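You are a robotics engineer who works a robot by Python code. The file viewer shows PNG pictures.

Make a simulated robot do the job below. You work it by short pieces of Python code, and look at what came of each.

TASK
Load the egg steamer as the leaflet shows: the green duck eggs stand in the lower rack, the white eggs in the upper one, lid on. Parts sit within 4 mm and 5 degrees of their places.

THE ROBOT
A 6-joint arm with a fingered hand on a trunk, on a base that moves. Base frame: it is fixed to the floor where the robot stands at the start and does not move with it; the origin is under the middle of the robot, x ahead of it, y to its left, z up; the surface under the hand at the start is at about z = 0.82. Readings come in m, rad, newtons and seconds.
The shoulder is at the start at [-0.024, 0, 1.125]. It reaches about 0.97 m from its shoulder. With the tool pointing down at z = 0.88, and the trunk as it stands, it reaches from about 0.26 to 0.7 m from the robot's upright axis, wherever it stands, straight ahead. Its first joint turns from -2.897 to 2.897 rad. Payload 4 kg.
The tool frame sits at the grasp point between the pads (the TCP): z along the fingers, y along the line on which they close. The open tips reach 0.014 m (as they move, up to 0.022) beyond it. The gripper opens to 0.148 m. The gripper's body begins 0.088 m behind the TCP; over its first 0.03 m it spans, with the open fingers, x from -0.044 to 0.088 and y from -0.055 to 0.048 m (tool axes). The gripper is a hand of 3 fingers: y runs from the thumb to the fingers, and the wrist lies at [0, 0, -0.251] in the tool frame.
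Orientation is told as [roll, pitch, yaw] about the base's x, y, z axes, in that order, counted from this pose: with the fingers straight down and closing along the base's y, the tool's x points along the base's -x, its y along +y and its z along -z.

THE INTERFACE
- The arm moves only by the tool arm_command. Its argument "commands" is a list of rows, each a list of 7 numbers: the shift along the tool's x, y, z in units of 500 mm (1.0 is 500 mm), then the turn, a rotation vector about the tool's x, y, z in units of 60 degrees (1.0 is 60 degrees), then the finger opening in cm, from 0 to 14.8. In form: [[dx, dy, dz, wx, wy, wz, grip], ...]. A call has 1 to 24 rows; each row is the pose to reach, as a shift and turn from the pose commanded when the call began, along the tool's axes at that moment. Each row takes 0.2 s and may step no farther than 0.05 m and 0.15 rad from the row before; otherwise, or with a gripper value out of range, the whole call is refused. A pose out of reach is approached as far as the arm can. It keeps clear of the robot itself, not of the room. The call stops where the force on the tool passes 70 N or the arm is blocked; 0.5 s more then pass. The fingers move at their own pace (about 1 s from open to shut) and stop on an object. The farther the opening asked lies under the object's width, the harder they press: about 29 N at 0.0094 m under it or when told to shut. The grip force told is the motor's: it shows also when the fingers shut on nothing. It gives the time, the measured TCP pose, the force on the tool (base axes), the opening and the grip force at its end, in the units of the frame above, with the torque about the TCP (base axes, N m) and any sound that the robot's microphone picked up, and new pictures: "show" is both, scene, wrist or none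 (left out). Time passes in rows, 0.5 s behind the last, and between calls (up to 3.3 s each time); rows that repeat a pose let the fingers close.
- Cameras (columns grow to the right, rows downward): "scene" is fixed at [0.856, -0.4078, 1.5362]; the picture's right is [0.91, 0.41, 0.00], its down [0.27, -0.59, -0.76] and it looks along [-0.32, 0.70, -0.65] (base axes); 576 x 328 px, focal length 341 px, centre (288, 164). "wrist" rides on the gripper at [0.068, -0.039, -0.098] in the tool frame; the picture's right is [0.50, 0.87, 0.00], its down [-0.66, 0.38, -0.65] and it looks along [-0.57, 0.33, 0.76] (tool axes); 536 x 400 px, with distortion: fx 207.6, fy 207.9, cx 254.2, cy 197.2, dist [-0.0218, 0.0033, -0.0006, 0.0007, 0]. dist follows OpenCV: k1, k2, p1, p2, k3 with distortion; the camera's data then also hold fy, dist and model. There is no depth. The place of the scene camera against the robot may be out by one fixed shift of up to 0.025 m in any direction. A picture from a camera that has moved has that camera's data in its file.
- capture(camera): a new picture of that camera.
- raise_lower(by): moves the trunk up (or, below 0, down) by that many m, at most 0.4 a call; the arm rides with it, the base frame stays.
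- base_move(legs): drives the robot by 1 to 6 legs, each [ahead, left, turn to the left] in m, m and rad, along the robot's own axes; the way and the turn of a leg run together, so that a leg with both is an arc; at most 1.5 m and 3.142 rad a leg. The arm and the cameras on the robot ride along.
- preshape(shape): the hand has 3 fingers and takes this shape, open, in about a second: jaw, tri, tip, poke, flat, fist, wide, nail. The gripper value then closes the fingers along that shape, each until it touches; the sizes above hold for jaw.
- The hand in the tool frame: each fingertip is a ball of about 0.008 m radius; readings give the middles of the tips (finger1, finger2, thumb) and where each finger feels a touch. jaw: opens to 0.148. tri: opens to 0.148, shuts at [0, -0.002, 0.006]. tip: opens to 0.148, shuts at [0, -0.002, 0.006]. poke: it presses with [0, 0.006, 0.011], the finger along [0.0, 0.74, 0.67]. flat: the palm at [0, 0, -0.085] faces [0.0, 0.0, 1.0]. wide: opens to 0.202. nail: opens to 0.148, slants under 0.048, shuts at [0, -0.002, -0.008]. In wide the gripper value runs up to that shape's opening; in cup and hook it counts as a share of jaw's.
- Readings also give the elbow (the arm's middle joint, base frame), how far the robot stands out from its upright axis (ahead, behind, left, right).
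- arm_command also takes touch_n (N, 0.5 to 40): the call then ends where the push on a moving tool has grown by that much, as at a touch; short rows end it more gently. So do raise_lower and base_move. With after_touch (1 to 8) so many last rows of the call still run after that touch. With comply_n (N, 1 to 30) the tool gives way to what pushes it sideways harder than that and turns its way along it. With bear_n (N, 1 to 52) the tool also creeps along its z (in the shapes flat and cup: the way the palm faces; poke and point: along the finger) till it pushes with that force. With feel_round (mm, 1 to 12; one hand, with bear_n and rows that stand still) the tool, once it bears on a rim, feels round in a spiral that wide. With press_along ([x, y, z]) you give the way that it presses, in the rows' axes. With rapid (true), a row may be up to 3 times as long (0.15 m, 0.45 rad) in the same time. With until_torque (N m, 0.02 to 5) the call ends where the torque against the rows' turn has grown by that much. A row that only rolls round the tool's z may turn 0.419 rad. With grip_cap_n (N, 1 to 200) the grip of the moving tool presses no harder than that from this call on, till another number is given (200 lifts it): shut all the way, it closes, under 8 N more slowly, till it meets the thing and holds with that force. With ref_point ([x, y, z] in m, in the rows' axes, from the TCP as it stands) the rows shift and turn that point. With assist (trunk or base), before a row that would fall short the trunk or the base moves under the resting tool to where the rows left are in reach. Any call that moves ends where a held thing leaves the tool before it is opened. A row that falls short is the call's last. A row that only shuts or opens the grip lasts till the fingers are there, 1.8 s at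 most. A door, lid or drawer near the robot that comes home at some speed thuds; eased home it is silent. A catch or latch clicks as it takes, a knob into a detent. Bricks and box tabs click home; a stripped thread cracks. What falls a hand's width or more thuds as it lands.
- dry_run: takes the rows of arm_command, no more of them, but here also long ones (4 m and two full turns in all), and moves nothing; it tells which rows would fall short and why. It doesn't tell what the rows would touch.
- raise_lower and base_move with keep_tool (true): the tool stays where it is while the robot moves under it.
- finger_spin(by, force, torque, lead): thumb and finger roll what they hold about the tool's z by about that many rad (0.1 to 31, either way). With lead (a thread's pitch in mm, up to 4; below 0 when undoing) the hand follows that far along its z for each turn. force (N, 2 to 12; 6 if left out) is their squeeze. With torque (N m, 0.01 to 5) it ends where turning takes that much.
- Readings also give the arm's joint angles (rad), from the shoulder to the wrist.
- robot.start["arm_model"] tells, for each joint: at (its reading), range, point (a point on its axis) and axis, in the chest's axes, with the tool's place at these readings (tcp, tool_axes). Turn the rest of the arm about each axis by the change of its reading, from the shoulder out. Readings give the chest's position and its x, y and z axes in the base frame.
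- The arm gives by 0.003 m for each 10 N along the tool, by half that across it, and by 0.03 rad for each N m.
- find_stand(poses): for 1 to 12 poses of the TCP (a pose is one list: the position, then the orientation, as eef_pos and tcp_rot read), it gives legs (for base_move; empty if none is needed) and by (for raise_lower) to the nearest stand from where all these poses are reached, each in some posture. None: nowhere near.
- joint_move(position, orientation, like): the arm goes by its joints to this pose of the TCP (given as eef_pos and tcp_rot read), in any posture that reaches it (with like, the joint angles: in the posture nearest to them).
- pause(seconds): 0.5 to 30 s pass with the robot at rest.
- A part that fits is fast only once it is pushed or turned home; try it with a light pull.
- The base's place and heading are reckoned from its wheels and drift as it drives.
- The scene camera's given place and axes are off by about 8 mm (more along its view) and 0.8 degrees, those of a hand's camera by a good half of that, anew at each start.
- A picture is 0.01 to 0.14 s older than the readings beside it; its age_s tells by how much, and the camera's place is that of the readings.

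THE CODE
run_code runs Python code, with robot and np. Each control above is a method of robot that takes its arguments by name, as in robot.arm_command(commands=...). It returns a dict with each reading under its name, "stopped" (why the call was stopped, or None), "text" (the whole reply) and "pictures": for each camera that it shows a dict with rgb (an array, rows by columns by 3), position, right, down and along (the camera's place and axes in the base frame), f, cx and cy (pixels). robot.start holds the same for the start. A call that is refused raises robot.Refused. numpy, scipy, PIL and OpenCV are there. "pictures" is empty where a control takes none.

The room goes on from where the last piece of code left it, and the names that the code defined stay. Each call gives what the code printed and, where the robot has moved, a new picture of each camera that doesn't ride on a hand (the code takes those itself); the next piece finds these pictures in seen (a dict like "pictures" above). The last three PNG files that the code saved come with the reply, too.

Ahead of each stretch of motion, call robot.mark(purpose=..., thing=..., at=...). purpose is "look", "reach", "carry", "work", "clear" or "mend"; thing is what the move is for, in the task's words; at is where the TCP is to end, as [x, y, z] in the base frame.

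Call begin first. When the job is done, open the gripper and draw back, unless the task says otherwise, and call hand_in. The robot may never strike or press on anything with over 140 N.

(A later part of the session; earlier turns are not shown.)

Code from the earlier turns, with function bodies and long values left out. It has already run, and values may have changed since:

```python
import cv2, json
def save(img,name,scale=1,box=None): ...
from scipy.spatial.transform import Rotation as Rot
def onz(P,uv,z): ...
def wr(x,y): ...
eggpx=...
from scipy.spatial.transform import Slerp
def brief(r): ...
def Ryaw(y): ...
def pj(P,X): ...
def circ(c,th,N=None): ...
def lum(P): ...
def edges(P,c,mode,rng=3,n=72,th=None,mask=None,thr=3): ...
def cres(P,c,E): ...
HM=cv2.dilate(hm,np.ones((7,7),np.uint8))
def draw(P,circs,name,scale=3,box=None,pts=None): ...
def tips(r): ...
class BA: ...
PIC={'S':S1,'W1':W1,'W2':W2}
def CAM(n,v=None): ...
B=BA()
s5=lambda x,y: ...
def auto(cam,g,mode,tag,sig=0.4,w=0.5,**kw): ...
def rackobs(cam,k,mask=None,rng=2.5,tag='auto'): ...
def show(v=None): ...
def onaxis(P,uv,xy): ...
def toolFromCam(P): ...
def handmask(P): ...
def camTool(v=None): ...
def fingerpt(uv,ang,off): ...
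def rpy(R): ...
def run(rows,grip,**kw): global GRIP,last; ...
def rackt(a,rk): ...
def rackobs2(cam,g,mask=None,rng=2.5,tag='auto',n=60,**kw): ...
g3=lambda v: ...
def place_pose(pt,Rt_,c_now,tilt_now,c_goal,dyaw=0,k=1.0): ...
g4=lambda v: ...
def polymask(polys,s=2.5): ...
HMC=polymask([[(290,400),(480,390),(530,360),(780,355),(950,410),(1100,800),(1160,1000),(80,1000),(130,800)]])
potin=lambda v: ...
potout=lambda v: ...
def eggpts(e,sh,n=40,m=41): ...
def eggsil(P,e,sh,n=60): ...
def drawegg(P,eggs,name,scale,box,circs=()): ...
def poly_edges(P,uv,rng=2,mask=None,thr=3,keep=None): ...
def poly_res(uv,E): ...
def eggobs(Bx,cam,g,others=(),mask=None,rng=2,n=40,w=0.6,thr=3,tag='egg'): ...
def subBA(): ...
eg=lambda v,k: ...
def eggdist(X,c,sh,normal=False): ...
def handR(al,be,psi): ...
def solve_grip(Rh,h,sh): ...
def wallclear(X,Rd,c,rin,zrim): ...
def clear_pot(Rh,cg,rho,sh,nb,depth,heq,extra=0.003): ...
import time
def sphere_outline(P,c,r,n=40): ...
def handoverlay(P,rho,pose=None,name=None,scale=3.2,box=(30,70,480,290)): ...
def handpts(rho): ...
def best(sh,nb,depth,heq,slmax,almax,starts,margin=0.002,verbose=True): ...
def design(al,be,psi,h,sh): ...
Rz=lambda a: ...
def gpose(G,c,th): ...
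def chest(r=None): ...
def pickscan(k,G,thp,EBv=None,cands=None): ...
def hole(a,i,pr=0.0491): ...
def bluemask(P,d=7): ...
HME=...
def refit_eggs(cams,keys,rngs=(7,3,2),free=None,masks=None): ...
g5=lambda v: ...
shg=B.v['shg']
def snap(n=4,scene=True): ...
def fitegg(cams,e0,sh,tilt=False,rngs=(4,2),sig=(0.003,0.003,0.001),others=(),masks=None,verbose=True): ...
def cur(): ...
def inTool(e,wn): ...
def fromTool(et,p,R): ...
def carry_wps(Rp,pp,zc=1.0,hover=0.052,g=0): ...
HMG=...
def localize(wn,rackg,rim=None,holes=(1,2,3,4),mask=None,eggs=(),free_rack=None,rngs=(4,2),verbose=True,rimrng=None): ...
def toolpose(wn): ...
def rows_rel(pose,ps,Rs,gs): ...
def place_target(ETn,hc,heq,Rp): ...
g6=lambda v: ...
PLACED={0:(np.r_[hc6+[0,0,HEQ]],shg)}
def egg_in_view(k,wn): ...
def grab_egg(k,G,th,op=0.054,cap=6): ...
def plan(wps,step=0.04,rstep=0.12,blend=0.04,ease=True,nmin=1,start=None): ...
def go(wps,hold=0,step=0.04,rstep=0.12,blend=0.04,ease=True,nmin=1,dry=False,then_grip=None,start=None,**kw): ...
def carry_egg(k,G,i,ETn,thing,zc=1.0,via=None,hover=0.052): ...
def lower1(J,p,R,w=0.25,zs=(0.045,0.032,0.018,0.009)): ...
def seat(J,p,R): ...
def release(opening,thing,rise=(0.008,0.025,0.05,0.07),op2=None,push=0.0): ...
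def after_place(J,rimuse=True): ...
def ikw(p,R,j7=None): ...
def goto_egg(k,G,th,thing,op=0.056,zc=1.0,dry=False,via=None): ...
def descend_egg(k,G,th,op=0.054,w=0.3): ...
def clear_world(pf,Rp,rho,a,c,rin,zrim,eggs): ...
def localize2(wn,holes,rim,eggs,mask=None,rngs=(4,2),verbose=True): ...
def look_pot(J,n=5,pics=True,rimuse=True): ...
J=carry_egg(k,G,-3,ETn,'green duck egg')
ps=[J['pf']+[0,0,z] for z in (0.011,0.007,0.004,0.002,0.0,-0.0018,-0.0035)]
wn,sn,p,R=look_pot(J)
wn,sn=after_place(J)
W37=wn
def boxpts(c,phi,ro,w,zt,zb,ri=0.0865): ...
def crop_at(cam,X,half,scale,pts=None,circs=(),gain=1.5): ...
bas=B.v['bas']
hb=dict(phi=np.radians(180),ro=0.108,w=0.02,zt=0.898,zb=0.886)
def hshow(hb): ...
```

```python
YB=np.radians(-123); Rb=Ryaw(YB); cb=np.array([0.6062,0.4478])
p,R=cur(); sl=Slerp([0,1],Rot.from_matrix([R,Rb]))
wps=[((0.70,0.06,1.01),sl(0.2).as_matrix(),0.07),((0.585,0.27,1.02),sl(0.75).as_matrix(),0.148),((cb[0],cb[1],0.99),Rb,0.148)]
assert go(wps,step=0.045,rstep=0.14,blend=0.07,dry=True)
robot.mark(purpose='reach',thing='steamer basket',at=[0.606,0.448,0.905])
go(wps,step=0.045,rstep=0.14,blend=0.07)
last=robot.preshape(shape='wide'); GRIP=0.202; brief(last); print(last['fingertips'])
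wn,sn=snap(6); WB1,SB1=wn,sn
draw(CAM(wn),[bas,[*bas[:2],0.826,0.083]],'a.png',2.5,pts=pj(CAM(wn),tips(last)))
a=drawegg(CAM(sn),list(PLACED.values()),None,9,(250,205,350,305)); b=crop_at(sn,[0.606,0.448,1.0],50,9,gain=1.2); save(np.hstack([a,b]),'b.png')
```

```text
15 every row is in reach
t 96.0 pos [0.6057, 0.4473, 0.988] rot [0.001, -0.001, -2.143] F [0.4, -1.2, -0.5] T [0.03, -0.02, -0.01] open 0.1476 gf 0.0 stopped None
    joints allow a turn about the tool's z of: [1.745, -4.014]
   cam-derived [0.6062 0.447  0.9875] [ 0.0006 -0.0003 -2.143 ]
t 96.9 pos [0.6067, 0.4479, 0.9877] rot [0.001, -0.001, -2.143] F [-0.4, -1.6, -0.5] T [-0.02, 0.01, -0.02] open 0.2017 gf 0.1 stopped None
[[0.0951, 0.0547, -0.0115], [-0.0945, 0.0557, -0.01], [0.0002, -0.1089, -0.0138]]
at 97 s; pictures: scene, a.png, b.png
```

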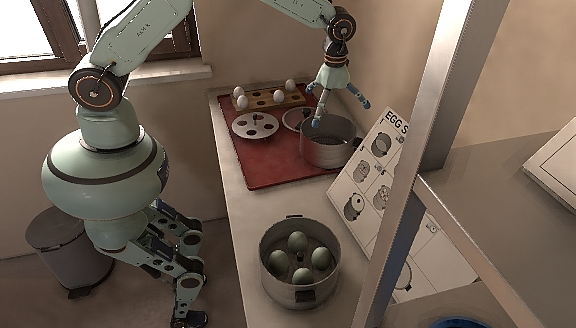

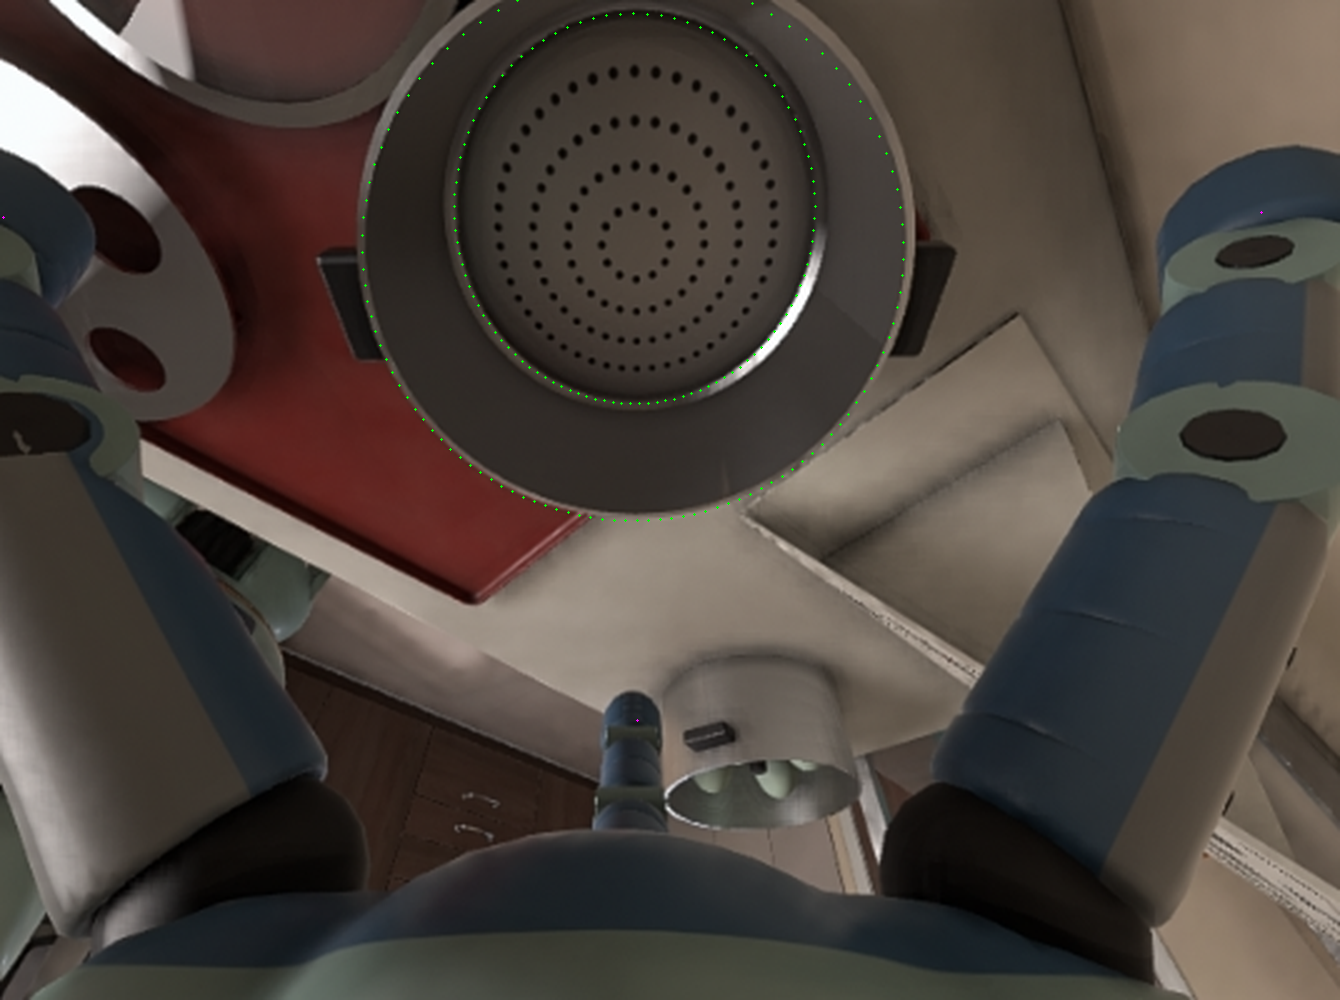

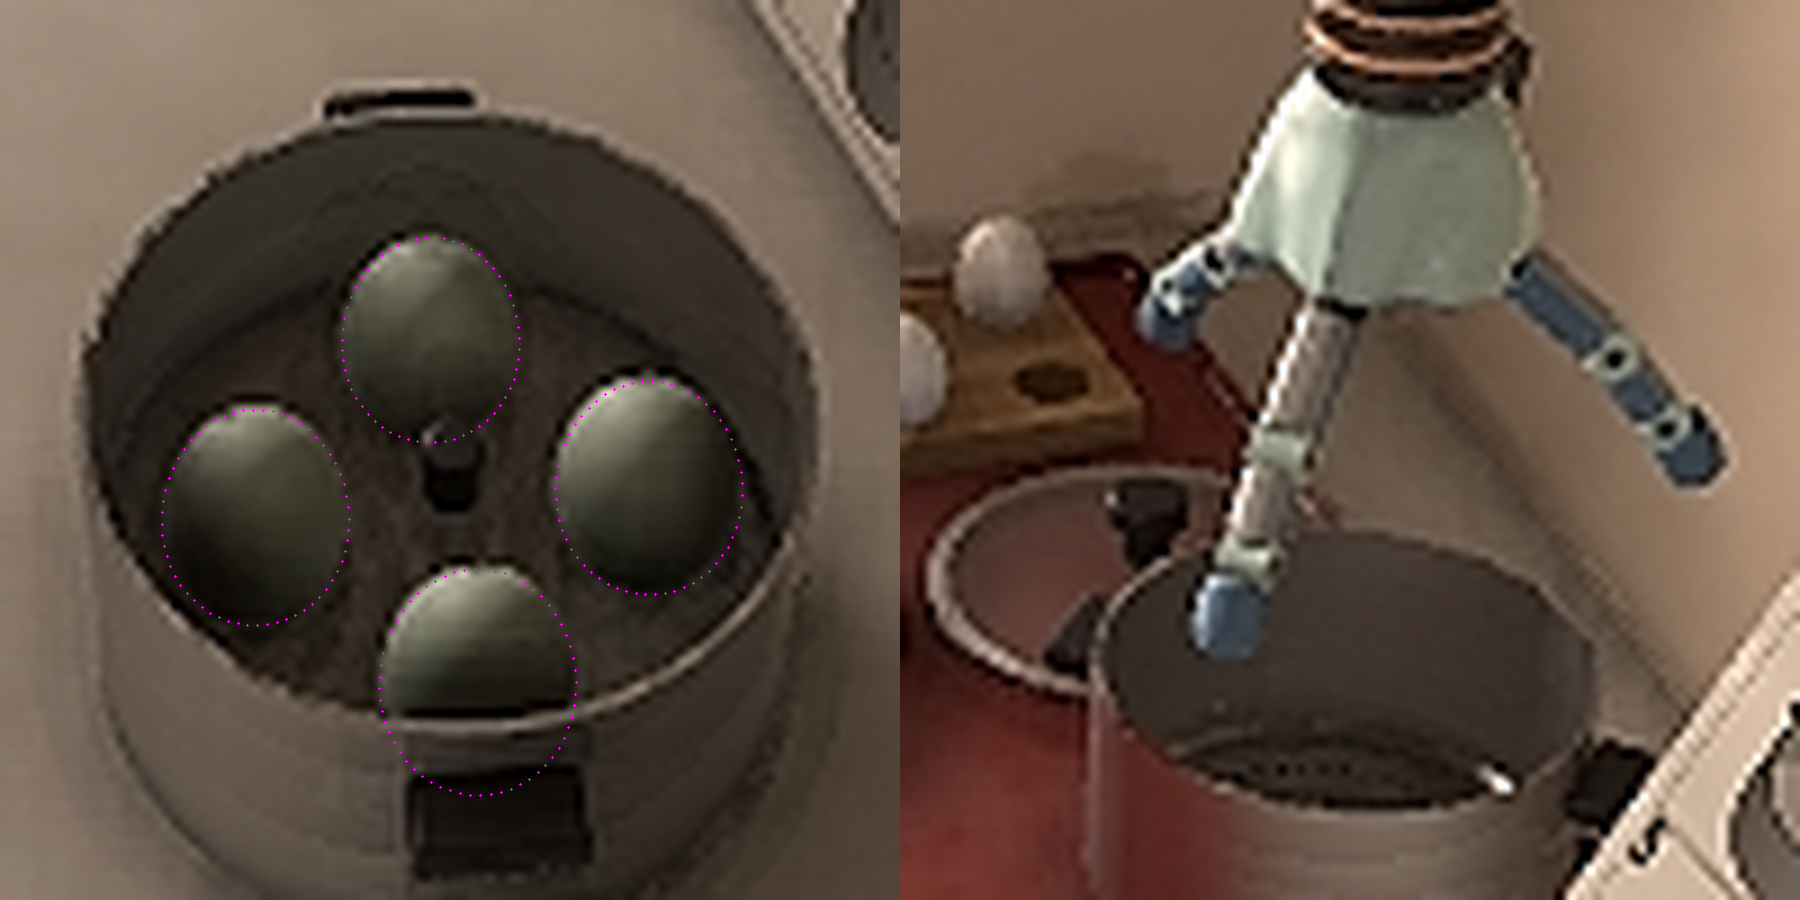

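```python
print([k for k in PIC if k[0]=='W'][-8:])
for j in PLACED:
    cams=[SB1,W37]+(['W34','W35','W36'] if j!=-3 else [])
    e,X=fitegg(cams,PLACED[j][0],shg,tilt=True,sig=(0.001,0.001,0.001),rngs=(2,1.5),masks={c:(HMG if c!=W37 else bluemask(PIC[c],9)|(HMG&(np.arange(400)[:,None]>150)&(np.abs(np.arange(536)-254)>40)[None,:]).astype(np.uint8)) for c in cams if c[0]=='W'},verbose=False,others=[PLACED[m] for m in PLACED if m!=j])
    print(j,((e[:3]-PLACED[j][0])*1000).round(1),np.degrees(e[3:]).round(1),np.degrees(X.sd['e'][3:]).round(1))
X=subBA(); X.add('bas',[0.6062,0.449,0.920,0.0874],[.003,.003,.002,.001]); X.add('d'+WB1,np.zeros(6),[.0008]*3+[.002]*3); X.add('bwall',[0.0013],[0.0005])
X.add('flo',[0.827],[0.004]); X.add('frad',[0.0155,0.0155],[0.003,0.003])
basin=lambda v:[*v['bas'][:3],v['bas'][3]-v['bwall'][0]]; basout=lambda v:[*v['bas'][:3],v['bas'][3]+v['bwall'][0]]
def auX(X,cam,g,mode,w=0.5,**kw):
    E=edges(CAM(cam,X.v),g(X.v),mode,**kw)
    if len(E)>2: X.obs.append(dict(cam=cam,f=lambda P,v,g=g,E=E:cres(P,g(v),E),sig=0.4,tag='',E=E,w=w))
def dots(P,box=None,thr=0.6,amin=2,amax=40):
    I=lum(P); bg=cv2.medianBlur(I.astype(np.uint8),11).astype(float); D=(bg-I)/np.maximum(bg,10); n,lab,st,_=cv2.connectedComponentsWithStats((D>1-thr-0.15).astype(np.uint8)); out=[]
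    for i in range(1,n):
        if amin<=st[i,4]<=amax and max(st[i,2],st[i,3])<9:
            x,y,w_,h_=st[i,:4]; x0,y0=max(x-1,0),max(y-1,0); d=np.clip(D[y0:y+h_+1,x0:x+w_+1],0,None); yy,xx=np.mgrid[y0:y0+d.shape[0],x0:x0+d.shape[1]]; out.append([(d*xx).sum()/d.sum(),(d*yy).sum()/d.sum()])
    return np.array(out)
for cam in [WB1,'W2']:
    D=dots(PIC[cam]); Xw=onz(CAM(cam),D,0.827); r=np.hypot(Xw[:,0]-0.6062,Xw[:,1]-0.449); print(cam,np.sort(r[r<0.07]).round(4)[::4])
```

```text
['W31', 'W32', 'W33', 'W34', 'W35', 'W36', 'W37', 'W38']
0 [-0.2 -0.   0.9] [-0.9  1.9] [1.9 2.5]
-1 [ 0.1 -0.   0.3] [-1.5 -3.5] [0.6 0.8]
-2 [-0.5  0.3 -0.4] [ 0.2 -2.1] [1.1 1.3]
-3 [-0.5  0.8  0. ] [-3.2 -1.4] [1.9 1.8]
W38 [0.0138 0.0152 0.0173 0.0295 0.0299 0.031  0.032  0.0331 0.0335 0.0453 0.0456 0.046  0.0467 0.0474 0.0481 0.0487 0.0492 0.0496 0.0611 0.0613 0.0616 0.062
 0.0626 0.0631 0.0635 0.0641 0.0646 0.065  0.0653 0.0655]
W2 [0.0153 0.0158 0.0161 0.0313 0.0318 0.0324 0.0326 0.0476 0.0482 0.0484 0.0486 0.0634 0.0639 0.0643 0.0647]
at 97 s; pictures: none, as the robot has not moved
```

```python
class Trk(dict):
    def __init__(s,d): super().__init__(d); s.seen=set()
    def __getitem__(s,k): s.seen.add(k); return dict.__getitem__(s,k)
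    def get(s,k,d=None):
        s.seen.add(k); return dict.get(s,k,d)
def fsolve(s,free=None,iters=8):
    ks=[k for k in s.v if (k in s.pri if free is None else k in free)]; ix=dict(zip(ks,np.cumsum([0]+[len(s.v[k]) for k in ks]))); N=sum(len(s.v[k]) for k in ks)
    ev=lambda o,v:np.ravel(o['f'](CAM(o['cam'],v) if o['cam'] else None,v))/o['sig']
    deps=[]
    for o in s.obs:
        t_=Trk(s.v); ev(o,t_); deps.append([k for k in t_.seen if k in ix])
    for it in range(iters):
        H=np.eye(N)*1e-6; g=np.zeros(N); cost=0
        for k in ks:
            if k in s.pri:
                m,sg=s.pri[k]; sl=slice(ix[k],ix[k]+len(m)); H[sl,sl]+=np.diag(1/sg**2); g[sl]+=(s.v[k]-m)/sg**2; cost+=(((s.v[k]-m)/sg)**2).sum()/2
        for o,dp in zip(s.obs,deps):
            if not dp: continue
            r=ev(o,s.v); cols=[]; J_=[]
            for k in dp:
                for i in range(len(s.v[k])):
                    v=dict(s.v); v[k]=s.v[k].copy(); v[k][i]+=1e-5; J_.append((ev(o,v)-r)/1e-5); cols.append(ix[k]+i)
            J_=np.array(J_).T; w=o.get('w',1)**2/(1+r*r/2); H[np.ix_(cols,cols)]+=J_.T@(J_*w[:,None]); g[cols]+=J_.T@(w*r); cost+=o.get('w',1)**2*np.log1p(r*r/2).sum()
        dx=-np.linalg.solve(H,g); v=dict(s.v)
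        for k in ks: v[k]=s.v[k]+dx[ix[k]:ix[k]+len(s.v[k])]
        s.v=v; sd=np.sqrt(np.diag(np.linalg.inv(H)))
        if np.max(np.abs(dx)/sd)<0.1: break
    s.sd={k:sd[ix[k]:ix[k]+len(s.v[k])] for k in ks}; return cost
t=time.time()
Y=subBA(); Y.add('shg',shg,[.001,.002,.002]); Y.add('zl',[0.8662],[.002]); Y.add('zg',B.v['zg'],[.002])
for j in PLACED: Y.add('L%d'%j,[*PLACED[j][0][:2],0,0],[.001,.001,.15,.15])
Lg=lambda v,j:([v['L%d'%j][0],v['L%d'%j][1],v['zl'][0],v['L%d'%j][2],v['L%d'%j][3]],v['shg'])
views={'W23':[0,-1],'W27':[0,-1],'W28':[0,-1],'W29':[0,-1],'W30':[0,-1,-2],'W34':[0,-1,-2],'W35':[0,-1,-2],'W36':[0,-1,-2],'W37':[0,-1,-2,-3],SB1:[0,-1,-2,-3],'S33':[0,-1,-2]}
OPENM=polymask([[(175,385),(410,345),(480,325),(548,335),(548,420),(350,520),(385,1000),(80,1000)],[(715,330),(880,325),(980,380),(1065,405),(1170,1000),(860,1000),(880,510),(715,430)],[(588,500),(676,500),(690,840),(570,840)]])
tray={'W8':['f2g','b2g','b3g','f4g'],'W9':['f2g','b2g'],'W17':['b2g','b3g'],'W18':['b2g','b3g'],'W24':['f4g'],'W25':['f4g'],'W31':['b3g'],'W32':['b3g'],'S':['f2g','f4g','b2g','b3g'],'W1':['b2g']}
for c in list(views)+list(tray):
    if c[0]=='W': Y.add('d'+c,B.v['d'+c],[.001]*3+[.002]*3,np.zeros(6) if c in tray else None)
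for k_ in ['f2g','b2g','b3g','f4g']: Y.add(k_,B.v[k_],[.002,.002])
for it in range(2):
    Y.obs=[]
    for c,js in views.items():
        m=None if c[0]=='S' else (OPENM if c in('W23','W30','W37') else HMG)|bluemask(PIC[c])
        if c[0]=='S':
            m=np.zeros((328,576),np.uint8); uv=pj(CAM(c),circ(B.v['pot'],np.radians(np.linspace(-150,30,60)))); cv2.fillPoly(m,[np.vstack([uv-[0,2],uv[::-1]+[0,30]]).astype(np.int32)],1)
        for j in js: eggobs(Y,c,lambda v,j=j:Lg(v,j),[Lg(Y.v,q) for q in js if q!=j],mask=m,rng=1.5,n=60 if c[0]=='W' else 36,thr=3.5,w=0.5)
        if c[0]=='W': auX(Y,c,potin,1,w=0.15,n=60,rng=2,thr=5,mask=m)
    for c,ks_ in tray.items():
        for k_ in ks_: eggobs(Y,c,lambda v,k_=k_:eg(v,k_),[eg(Y.v,q) for q in eggpx if q!=k_] if c in('S','W1','W8','W9') else [],mask=None if c=='S' else (HM if c=='W1' else HME|bluemask(PIC[c])),rng=3 if it==0 and c!='S' else 1.5,n=60 if c[0]=='W' else 30,thr=3.5,w=0.5)
    print(fsolve(Y),time.time()-t)
Y.rep(['shg','zl','zg'])
for j in PLACED: print(j,((Y.v['L%d'%j][:2]-PLACED[j][0][:2])*1000).round(1),np.degrees(Y.v['L%d'%j][2:]).round(1),np.degrees(Y.sd['L%d'%j][2:]).round(1))
```

```text
67.15764490693253 3.6838085651397705
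67.9271703726079 6.471552610397339
shg [0.023  0.0328 0.0288] +- [0.0001 0.0003 0.0006]
zl [0.8672] +- [0.0003]
zg [0.859] +- [0.0005]
0 [-0.   0.1] [-0.1 -0.4] [0.7 0.7]
-1 [ 0.2 -0.1] [-1.4 -0.9] [0.5 0.8]
-2 [ 0.1 -0.3] [0.9 0.4] [1.1 1. ]
-3 [-0.4  0.2] [-2.6 -0.3] [2. 2.]
at 97 s; pictures: none, as the robot has not moved
```

```python
X=subBA(); X.add('bas',[0.6062,0.4495,0.920,0.0874],[.003,.003,.002,.001]); X.add('bwall',[0.0013],[0.0005]); X.add('flo',[0.827],[0.004]); X.add('frad',[0.016],[0.001])
for c in [WB1,'W1','W2','W3','W4']: X.add('d'+c,B.v['d'+c],[.0008]*3+[.002]*3,np.zeros(6))
for it,rng in enumerate((3,1.5)):
    X.obs=[]
    auX(X,WB1,basin,1,n=120,rng=rng,thr=5,w=0.4); auX(X,WB1,basout,-1,n=120,rng=rng,thr=4,w=0.2)
    auX(X,'W2',lambda v:v['bas'],2,n=80,rng=rng,thr=5,w=0.4); auX(X,'W1',lambda v:v['bas'],2,n=80,rng=rng,thr=5,w=0.4,mask=HM)
    for c in ['W3','W4']: auX(X,c,lambda v:v['bas'],2,n=160,rng=rng,thr=6,w=0.3,mask=HME|HMC)
    auX(X,'S',lambda v:v['bas'],2,th=np.radians(np.linspace(-160,-10,30)),rng=1.5,thr=3,w=0.4); auX(X,'S',basin,1,th=np.radians(np.linspace(60,200,30)),rng=1.5,thr=5,w=0.3)
    for cam in [WB1,'W2']:
        D=dots(PIC[cam]); Xw=onz(CAM(cam,X.v),D,X.v['flo'][0]); dd=Xw[:,:2]-X.v['bas'][:2]; r=np.hypot(*dd.T); kk=np.round(r/0.016); ok=(r<0.068)&(kk>0)&(np.abs(r-kk*0.016)<0.003)
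        for q in range(1,5):
            m=ok&(kk==q)
            if m.sum()>2:
                E=np.c_[D[m],np.arctan2(dd[m,1],dd[m,0])]; X.obs.append(dict(cam=cam,f=lambda P,v,q=q,E=E:cres(P,[*v['bas'][:2],v['flo'][0],v['frad'][0]*q],E),sig=0.3,tag='',E=E,w=0.4))
    X.obs+=[o for o in B.obs if o['cam'] in('W1','W2','W3') and o['tag'].startswith('auto')]
    print(fsolve(X))
X.rep(); print([(o['cam'],len(o['E']),round(float(np.std(o['f'](CAM(o['cam'],X.v),X.v))),2)) for o in X.obs[:16]])
for k_ in ['bas','bwall','flo','frad','d'+WB1]: B.v[k_]=X.v[k_]
bas=B.v['bas']
hl=onz(CAM(WB1),np.array([wr(319,262),wr(356,359),wr(955,250),wr(920,355)]),0.904); print(hl)
d_=hl[:2].mean(0)-hl[2:].mean(0); print('handle axis',np.degrees(np.arctan2(d_[1],d_[0])),np.linalg.norm(d_)/2,hl.mean(0))
hb=dict(phi=np.arctan2(d_[1],d_[0]),ro=0.109,w=0.02,zt=0.904,zb=0.894)
save(hshow(hb),'a.png')
bp=np.vstack([boxpts(bas,hb['phi']+k*np.pi,hb['ro'],hb['w'],hb['zt'],hb['zb']) for k in (0,1)])
draw(CAM(WB1),[basin(B.v),basout(B.v)],'b.png',4.5,(110,0,400,220),pts=pj(CAM(WB1),bp))
pot=B.v['pot']; bp=np.vstack([boxpts(pot,np.radians(120)+k*np.pi,0.109,0.02,0.8986,0.8886) for k in (0,1)]); Xn=bp[144:].mean(0); Xf=bp[:144].mean(0)
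save(np.vstack([np.hstack([crop_at('W35',Xn,62,500/124,bp),crop_at('W36',Xn,62,500/124,bp),crop_at('W34',Xn,50,5,bp)]),np.hstack([crop_at('W3',Xf,25,10,bp),crop_at(SB1,Xn,25,10,bp),crop_at('W15',Xn,50,5,bp)])]),'c.png')
```

```text
32.48190037155478
27.38408944452841
dW1 [ 0.0004  0.0007  0.0003 -0.001   0.0003  0.0005] +- [0.0006 0.0006 0.0004 0.0013 0.0013 0.0011]
dW2 [ 0.      0.0004 -0.0005  0.     -0.0007 -0.0004] +- [0.0005 0.0005 0.0004 0.0013 0.0013 0.0013]
bas [0.6075 0.45   0.9192 0.0872] +- [0.0004 0.0004 0.0004 0.0002]
dW3 [ 0.0001 -0.0002  0.      0.0002 -0.0009 -0.0013] +- [0.0003 0.0003 0.0002 0.0015 0.0014 0.0014]
dW4 [-0.0001 -0.0005  0.0003  0.0005 -0.0005 -0.0006] +- [0.0008 0.0005 0.0007 0.0018 0.0019 0.0019]
dW38 [ 0.0005  0.0009 -0.0011 -0.0012  0.0013  0.0009] +- [0.0005 0.0005 0.0005 0.0016 0.0016 0.0018]
bwall [0.0013] +- [0.0001]
flo [0.8253] +- [0.0008]
frad [0.0161] +- [0.0001]
[('W38', 101, 0.25), ('W38', 72, 0.17), ('W2', 75, 0.27), ('W1', 68, 0.21), ('W3', 34, 0.29), ('W4', 15, 0.23), ('S', 30, 0.37), ('S', 26, 0.34), ('W38', 12, 0.08), ('W38', 24, 0.07), ('W38', 36, 0.07), ('W38', 48, 0.07), ('W2', 11, 0.08), ('W2', 16, 0.09), ('W2', 17, 0.11), ('W2', 13, 0.1)]
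[[0.5012 0.4714 0.904 ]
 [0.4998 0.4359 0.904 ]
 [0.7146 0.4651 0.904 ]
 [0.7143 0.4275 0.904 ]]
handle axis 178.03422989300847 0.1070182175907115 [0.6075 0.45   0.904 ]
at 97 s; pictures: a.png, b.png, c.png
```

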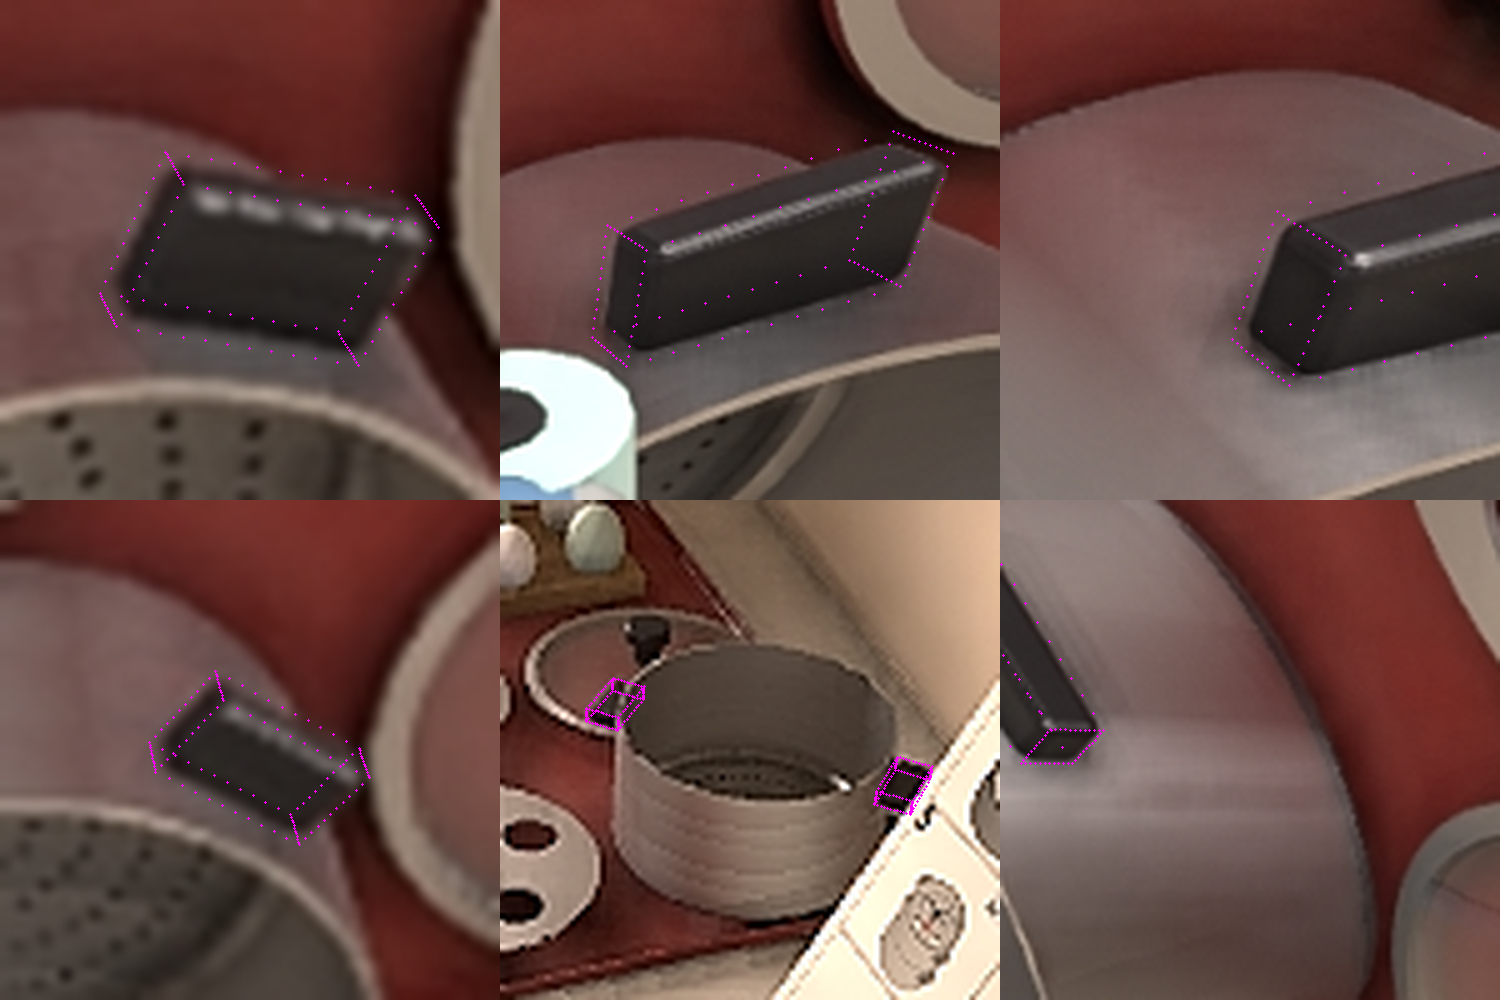

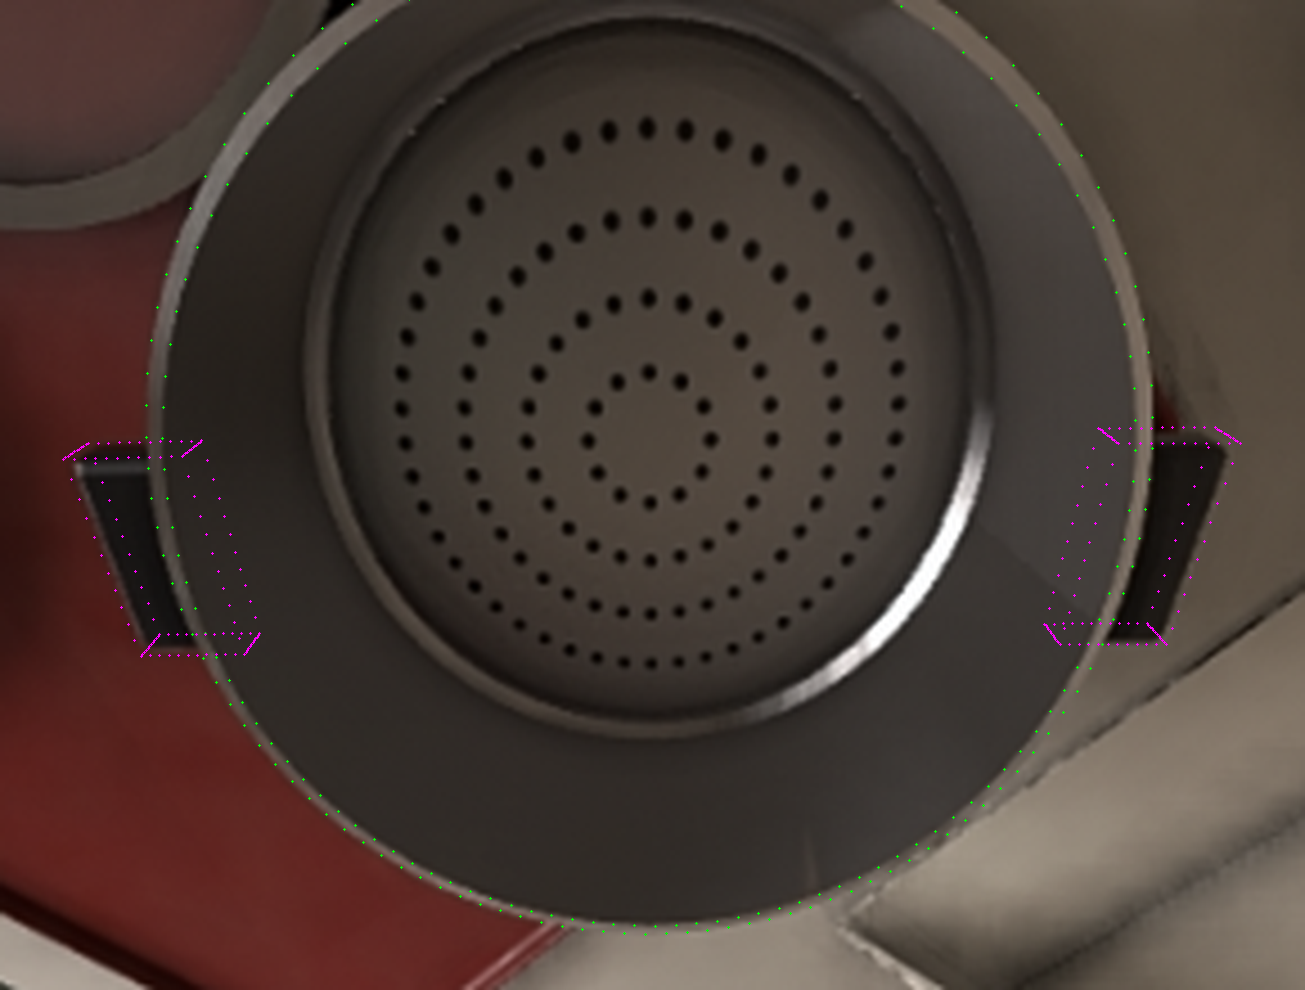

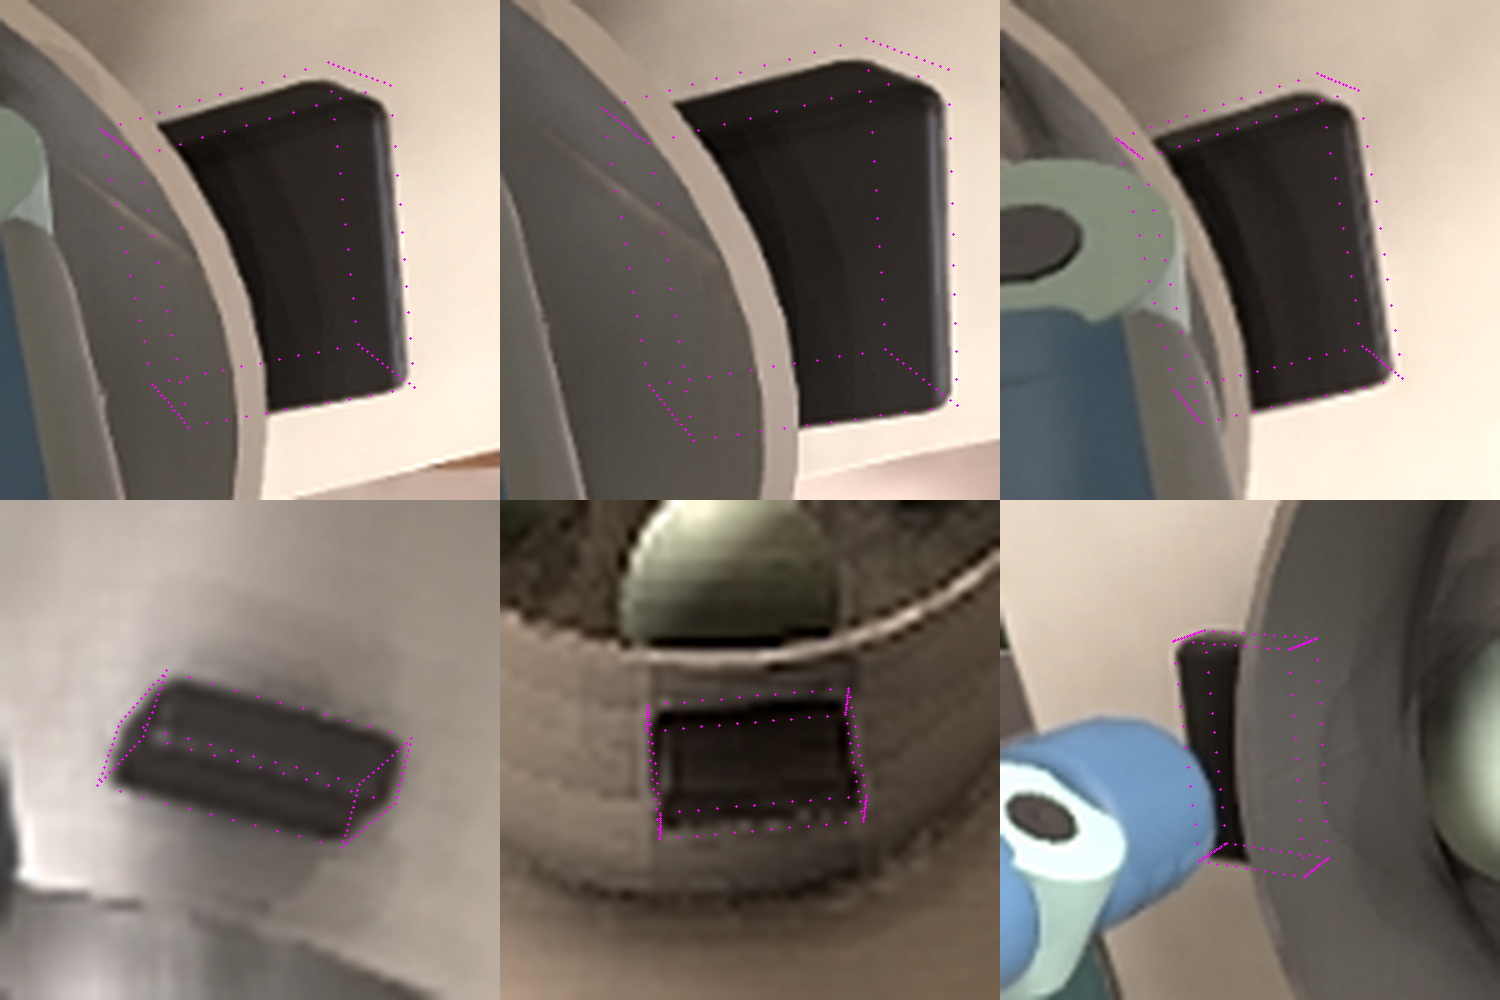

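```python
Rb=Ryaw(np.radians(-122)); p,R=toolpose(WB1)
pq=np.array([bas[0],bas[1],0.932])
go([(pq,Rb,0.18)],step=0.02,hold=1,start=(p,R))
print(last['fingertips'])
wn,sn=snap(5)
draw(CAM(wn),[basin(B.v),basout(B.v)],'a.png',2.5,pts=pj(CAM(wn),tips(last)))
save(crop_at(sn,[0.606,0.448,0.96],50,11,gain=1.2,pts=tips(last)),'b.png')
```

```text
t 98.3 pos [0.6061, 0.4501, 0.9295] rot [-0.001, 0.0, -2.135] F [-0.7, 0.1, 0.3] T [0.01, -0.01, 0.0] open 0.1808 gf 0.0 stopped None
    joints allow a turn about the tool's z of: [1.745, -4.014]
   cam-derived [0.6064 0.449  0.9302] [-0.0011 -0.0008 -2.1345]
[[0.0837, 0.0491, -0.0038], [-0.0814, 0.0466, -0.0023], [-0.0001, -0.0971, -0.0041]]
at 98 s; pictures: scene, a.png, b.png
```

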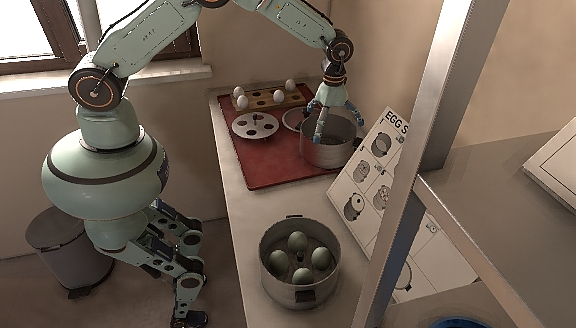

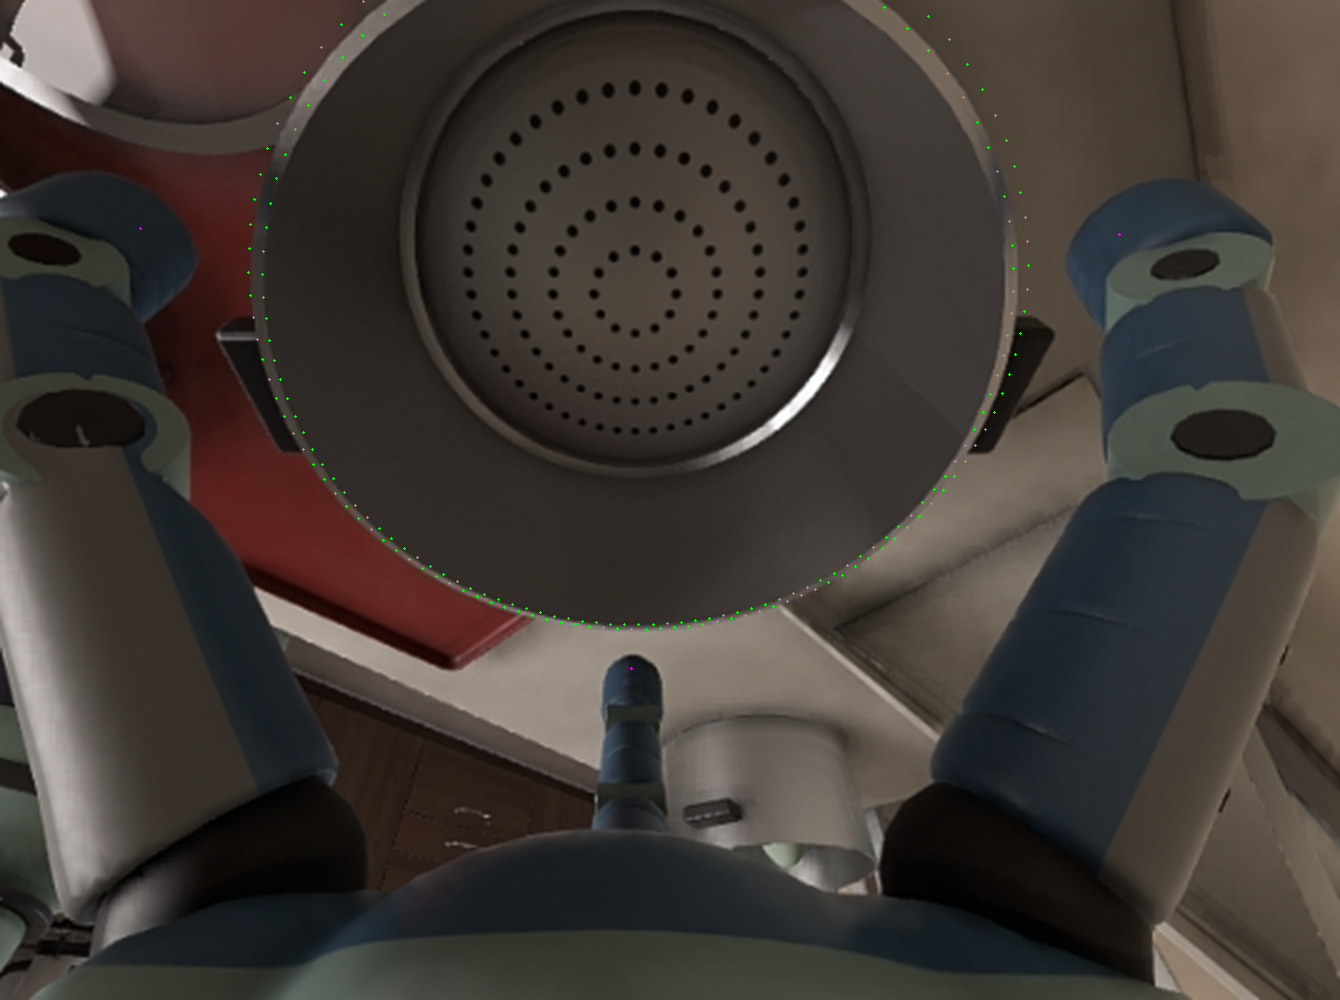

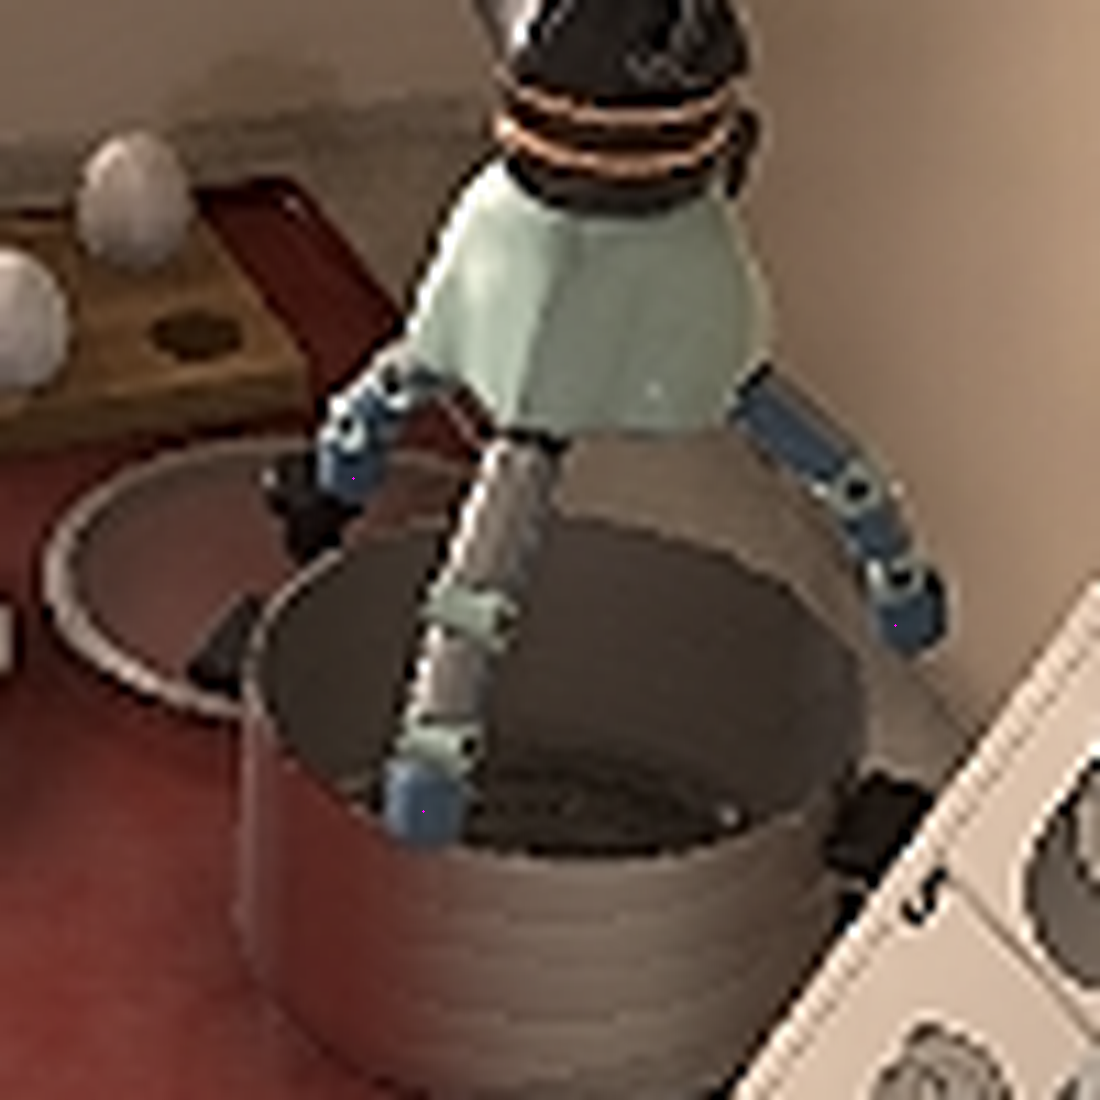

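```python
CT=camTool()
print(fingerpt(wr(1185,264),np.radians(30),0.0095),fingerpt(wr(1223,434),np.radians(30),0.0095),fingerpt(wr(45,249),np.radians(-90),0.0095))
def basket_model(v,k='BK'):
    a=v[k]; Rr=Rot.from_rotvec([a[3],a[4],0]).as_matrix(); c=a[:3]; f=c+Rr@[0,0,v['flo'][0]-0.9192]
    return [[*c,0.0859,a[3],a[4]],[*c,0.0885,a[3],a[4]]]+[[*f,v['frad'][0]*q,a[3],a[4]] for q in range(1,5)]
def fit_basket(wn,c0,tilt0=(0,0),sig=(0.003,0.003,0.002,0.03,0.03),mask=None,rngs=(5,2),sn=None,pic='a.png'):
    X=subBA(); X.add('BK',[*c0,*tilt0],sig)
    for rng in rngs:
        X.obs=[]; m=bluemask(PIC[wn],9) if mask is None else mask
        auX(X,wn,lambda v:basket_model(v)[0],1,n=120,rng=rng,thr=4,w=0.3,mask=m)
        fl=basket_model(X.v)[2]; D=dots(PIC[wn]); Xw=onz(CAM(wn,X.v),D,fl[2]); dd=Xw[:,:2]-fl[:2]; r=np.hypot(*dd.T); kk=np.round(r/0.0161); ok=(r<0.07)&(kk>0)&(np.abs(r-kk*0.0161)<0.005)
        for q in range(1,5):
            mm=ok&(kk==q)
            if mm.sum()>2:
                E=np.c_[D[mm],np.arctan2(dd[mm,1],dd[mm,0])]; X.obs.append(dict(cam=wn,f=lambda P,v,q=q,E=E:cres(P,basket_model(v)[1+q],E),sig=0.3,tag='',E=E,w=0.4))
        fsolve(X,['BK'])
    print('basket',X.v['BK'],'+-',X.sd['BK'],[(len(o['E']),round(float(np.std(o['f'](CAM(o['cam'],X.v),X.v))),2)) for o in X.obs])
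    if pic: draw(CAM(wn),basket_model(X.v)[:2]+basket_model(X.v)[5:],pic,2.5)
    return X.v['BK']
bk=fit_basket(wn,bas[:3],sig=(0.003,0.003,0.002,0.001,0.001),pic=None)
p,R=toolpose(wn); pgb=np.array([bk[0],bk[1],bk[2]-0.0155]); print((pgb-p)*1000)
ps=[p*0.7+pgb*0.3+[0,0,0.006],pgb+[0,0,0.014],pgb+[0,0,0.005],pgb,pgb]
run(rows_rel((p,R),ps,[Rb]*5,[0.2]*5),0.2)
wn,sn=snap(4); bk=fit_basket(wn,bas[:3],sig=(0.003,0.003,0.002,0.001,0.001)); p,R=toolpose(wn); print('basket in tool',R.T@(bk[:3]-p),last['fingertips'])
```

```text
(np.float64(0.0892), np.float64(-0.028)) (np.float64(0.0737), np.float64(-0.056)) (np.float64(0.0929), np.float64(-0.0285))
basket [ 0.6065  0.448   0.9189 -0.      0.0003] +- [0.0001 0.0001 0.0001 0.0009 0.0009] [(101, 0.41), (12, 0.07), (24, 0.09), (36, 0.08), (48, 0.08)]
[ -0.1553   0.1234 -27.5937]
t 99.5 pos [0.6063, 0.4501, 0.9033] rot [-0.002, 0.001, -2.127] F [-0.1, -0.8, 0.8] T [0.01, 0.0, -0.02] open 0.1984 gf 0.1 stopped None
    joints allow a turn about the tool's z of: [1.745, -4.014]
   cam-derived [0.6063 0.4503 0.9034] [-0.0022  0.0001 -2.1262]
basket [0.6064 0.4507 0.9184 0.0002 0.0004] +- [0.0001 0.0001 0.0001 0.0009 0.0009] [(91, 0.36), (12, 0.12), (24, 0.12), (36, 0.11), (48, 0.11)]
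basket in tool [ 0.0002 -0.     -0.015 ] [[0.0927, 0.0532, -0.01], [-0.0926, 0.0542, -0.0092], [0.0003, -0.1074, -0.0135]]
at 100 s; pictures: scene, a.png
```

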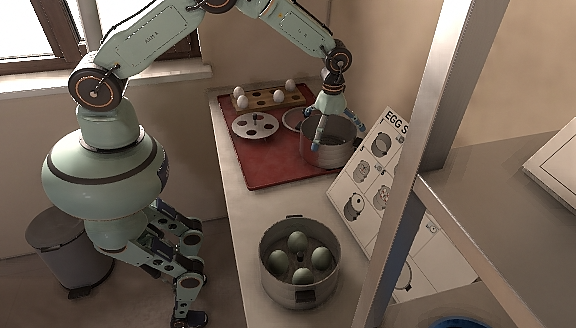

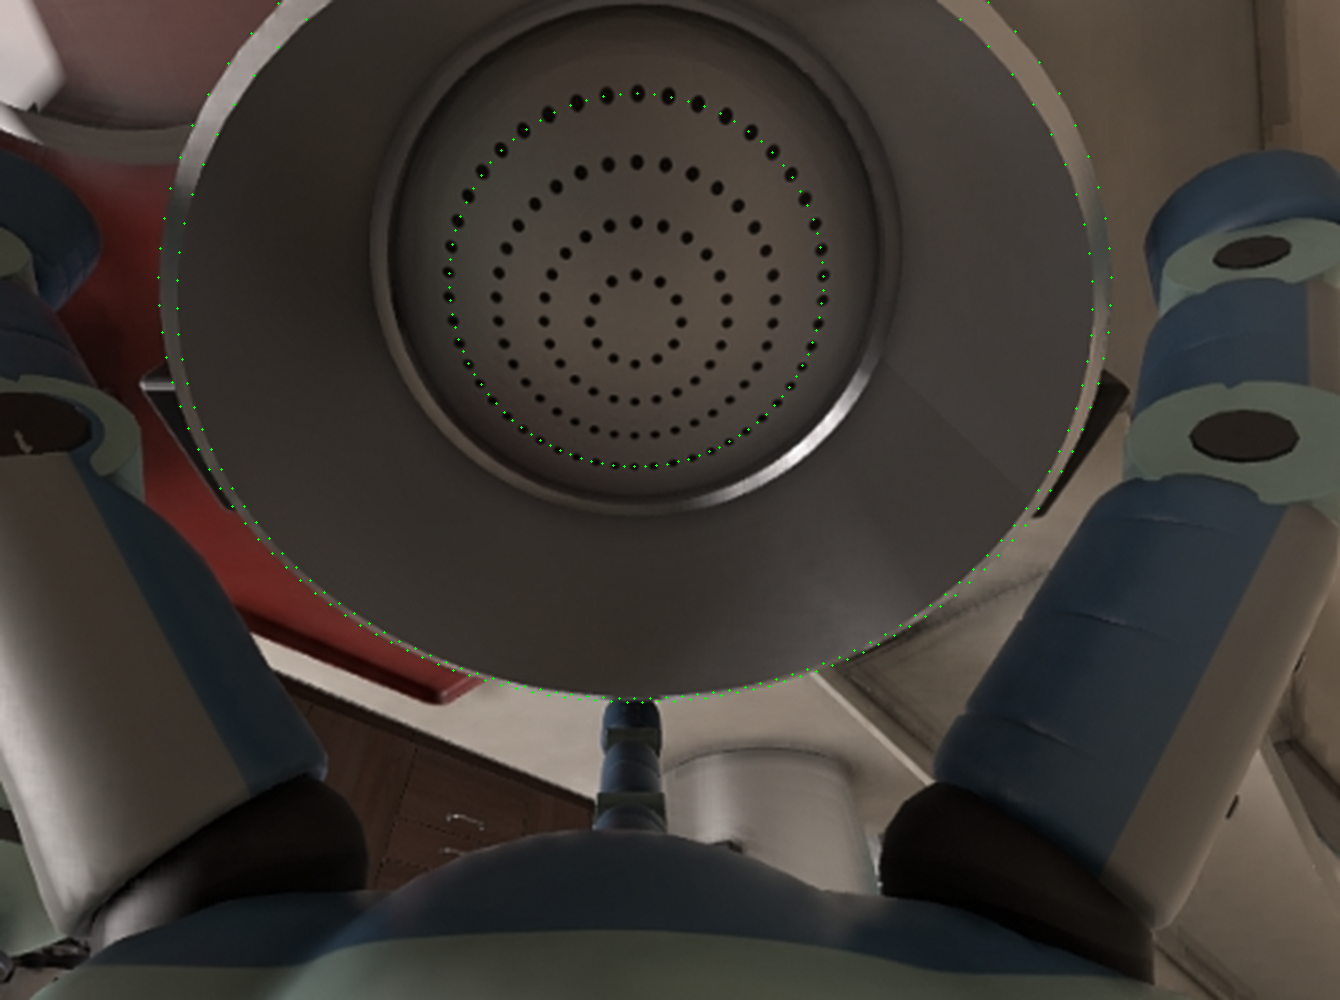

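```python
pq=p+[0,0,0.003]
run(rows_rel((p,R),[pq,pq],[R]*2,[0.198,0.0]),0.0,grip_cap_n=24); print(last['fingertips'])
wn,sn=snap(4); bk=fit_basket(wn,bk[:3]); p,R=toolpose(wn); print('basket in tool',R.T@(bk[:3]-p))
save(crop_at(sn,[0.606,0.448,0.94],50,11,gain=1.2),'b.png')
```

```text
t 101.2 pos [0.6073, 0.4504, 0.9073] rot [0.002, -0.001, -2.125] F [-0.3, 0.8, 3.3] T [0.0, 0.01, 0.02] open 0.1783 gf 23.9 stopped None
    touch: [[0.0774, 0.0449, -0.0113], [-0.0764, 0.0445, -0.0123], [0.0012, -0.0883, -0.0122]]
    joints allow a turn about the tool's z of: [1.745, -4.014]
   cam-derived [0.6066 0.45   0.9076] [ 0.0018 -0.0009 -2.1252]
[[0.0835, 0.0481, -0.003], [-0.082, 0.0468, -0.0019], [0.0003, -0.0942, -0.002]]
basket [0.606  0.4496 0.9189 0.0009 0.0009] +- [0.0002 0.0002 0.0001 0.0022 0.002 ] [(85, 0.34), (12, 0.09), (24, 0.11), (36, 0.09), (48, 0.08)]
basket in tool [-0.      0.0001 -0.011 ]
at 101 s; pictures: scene, a.png, b.png
```

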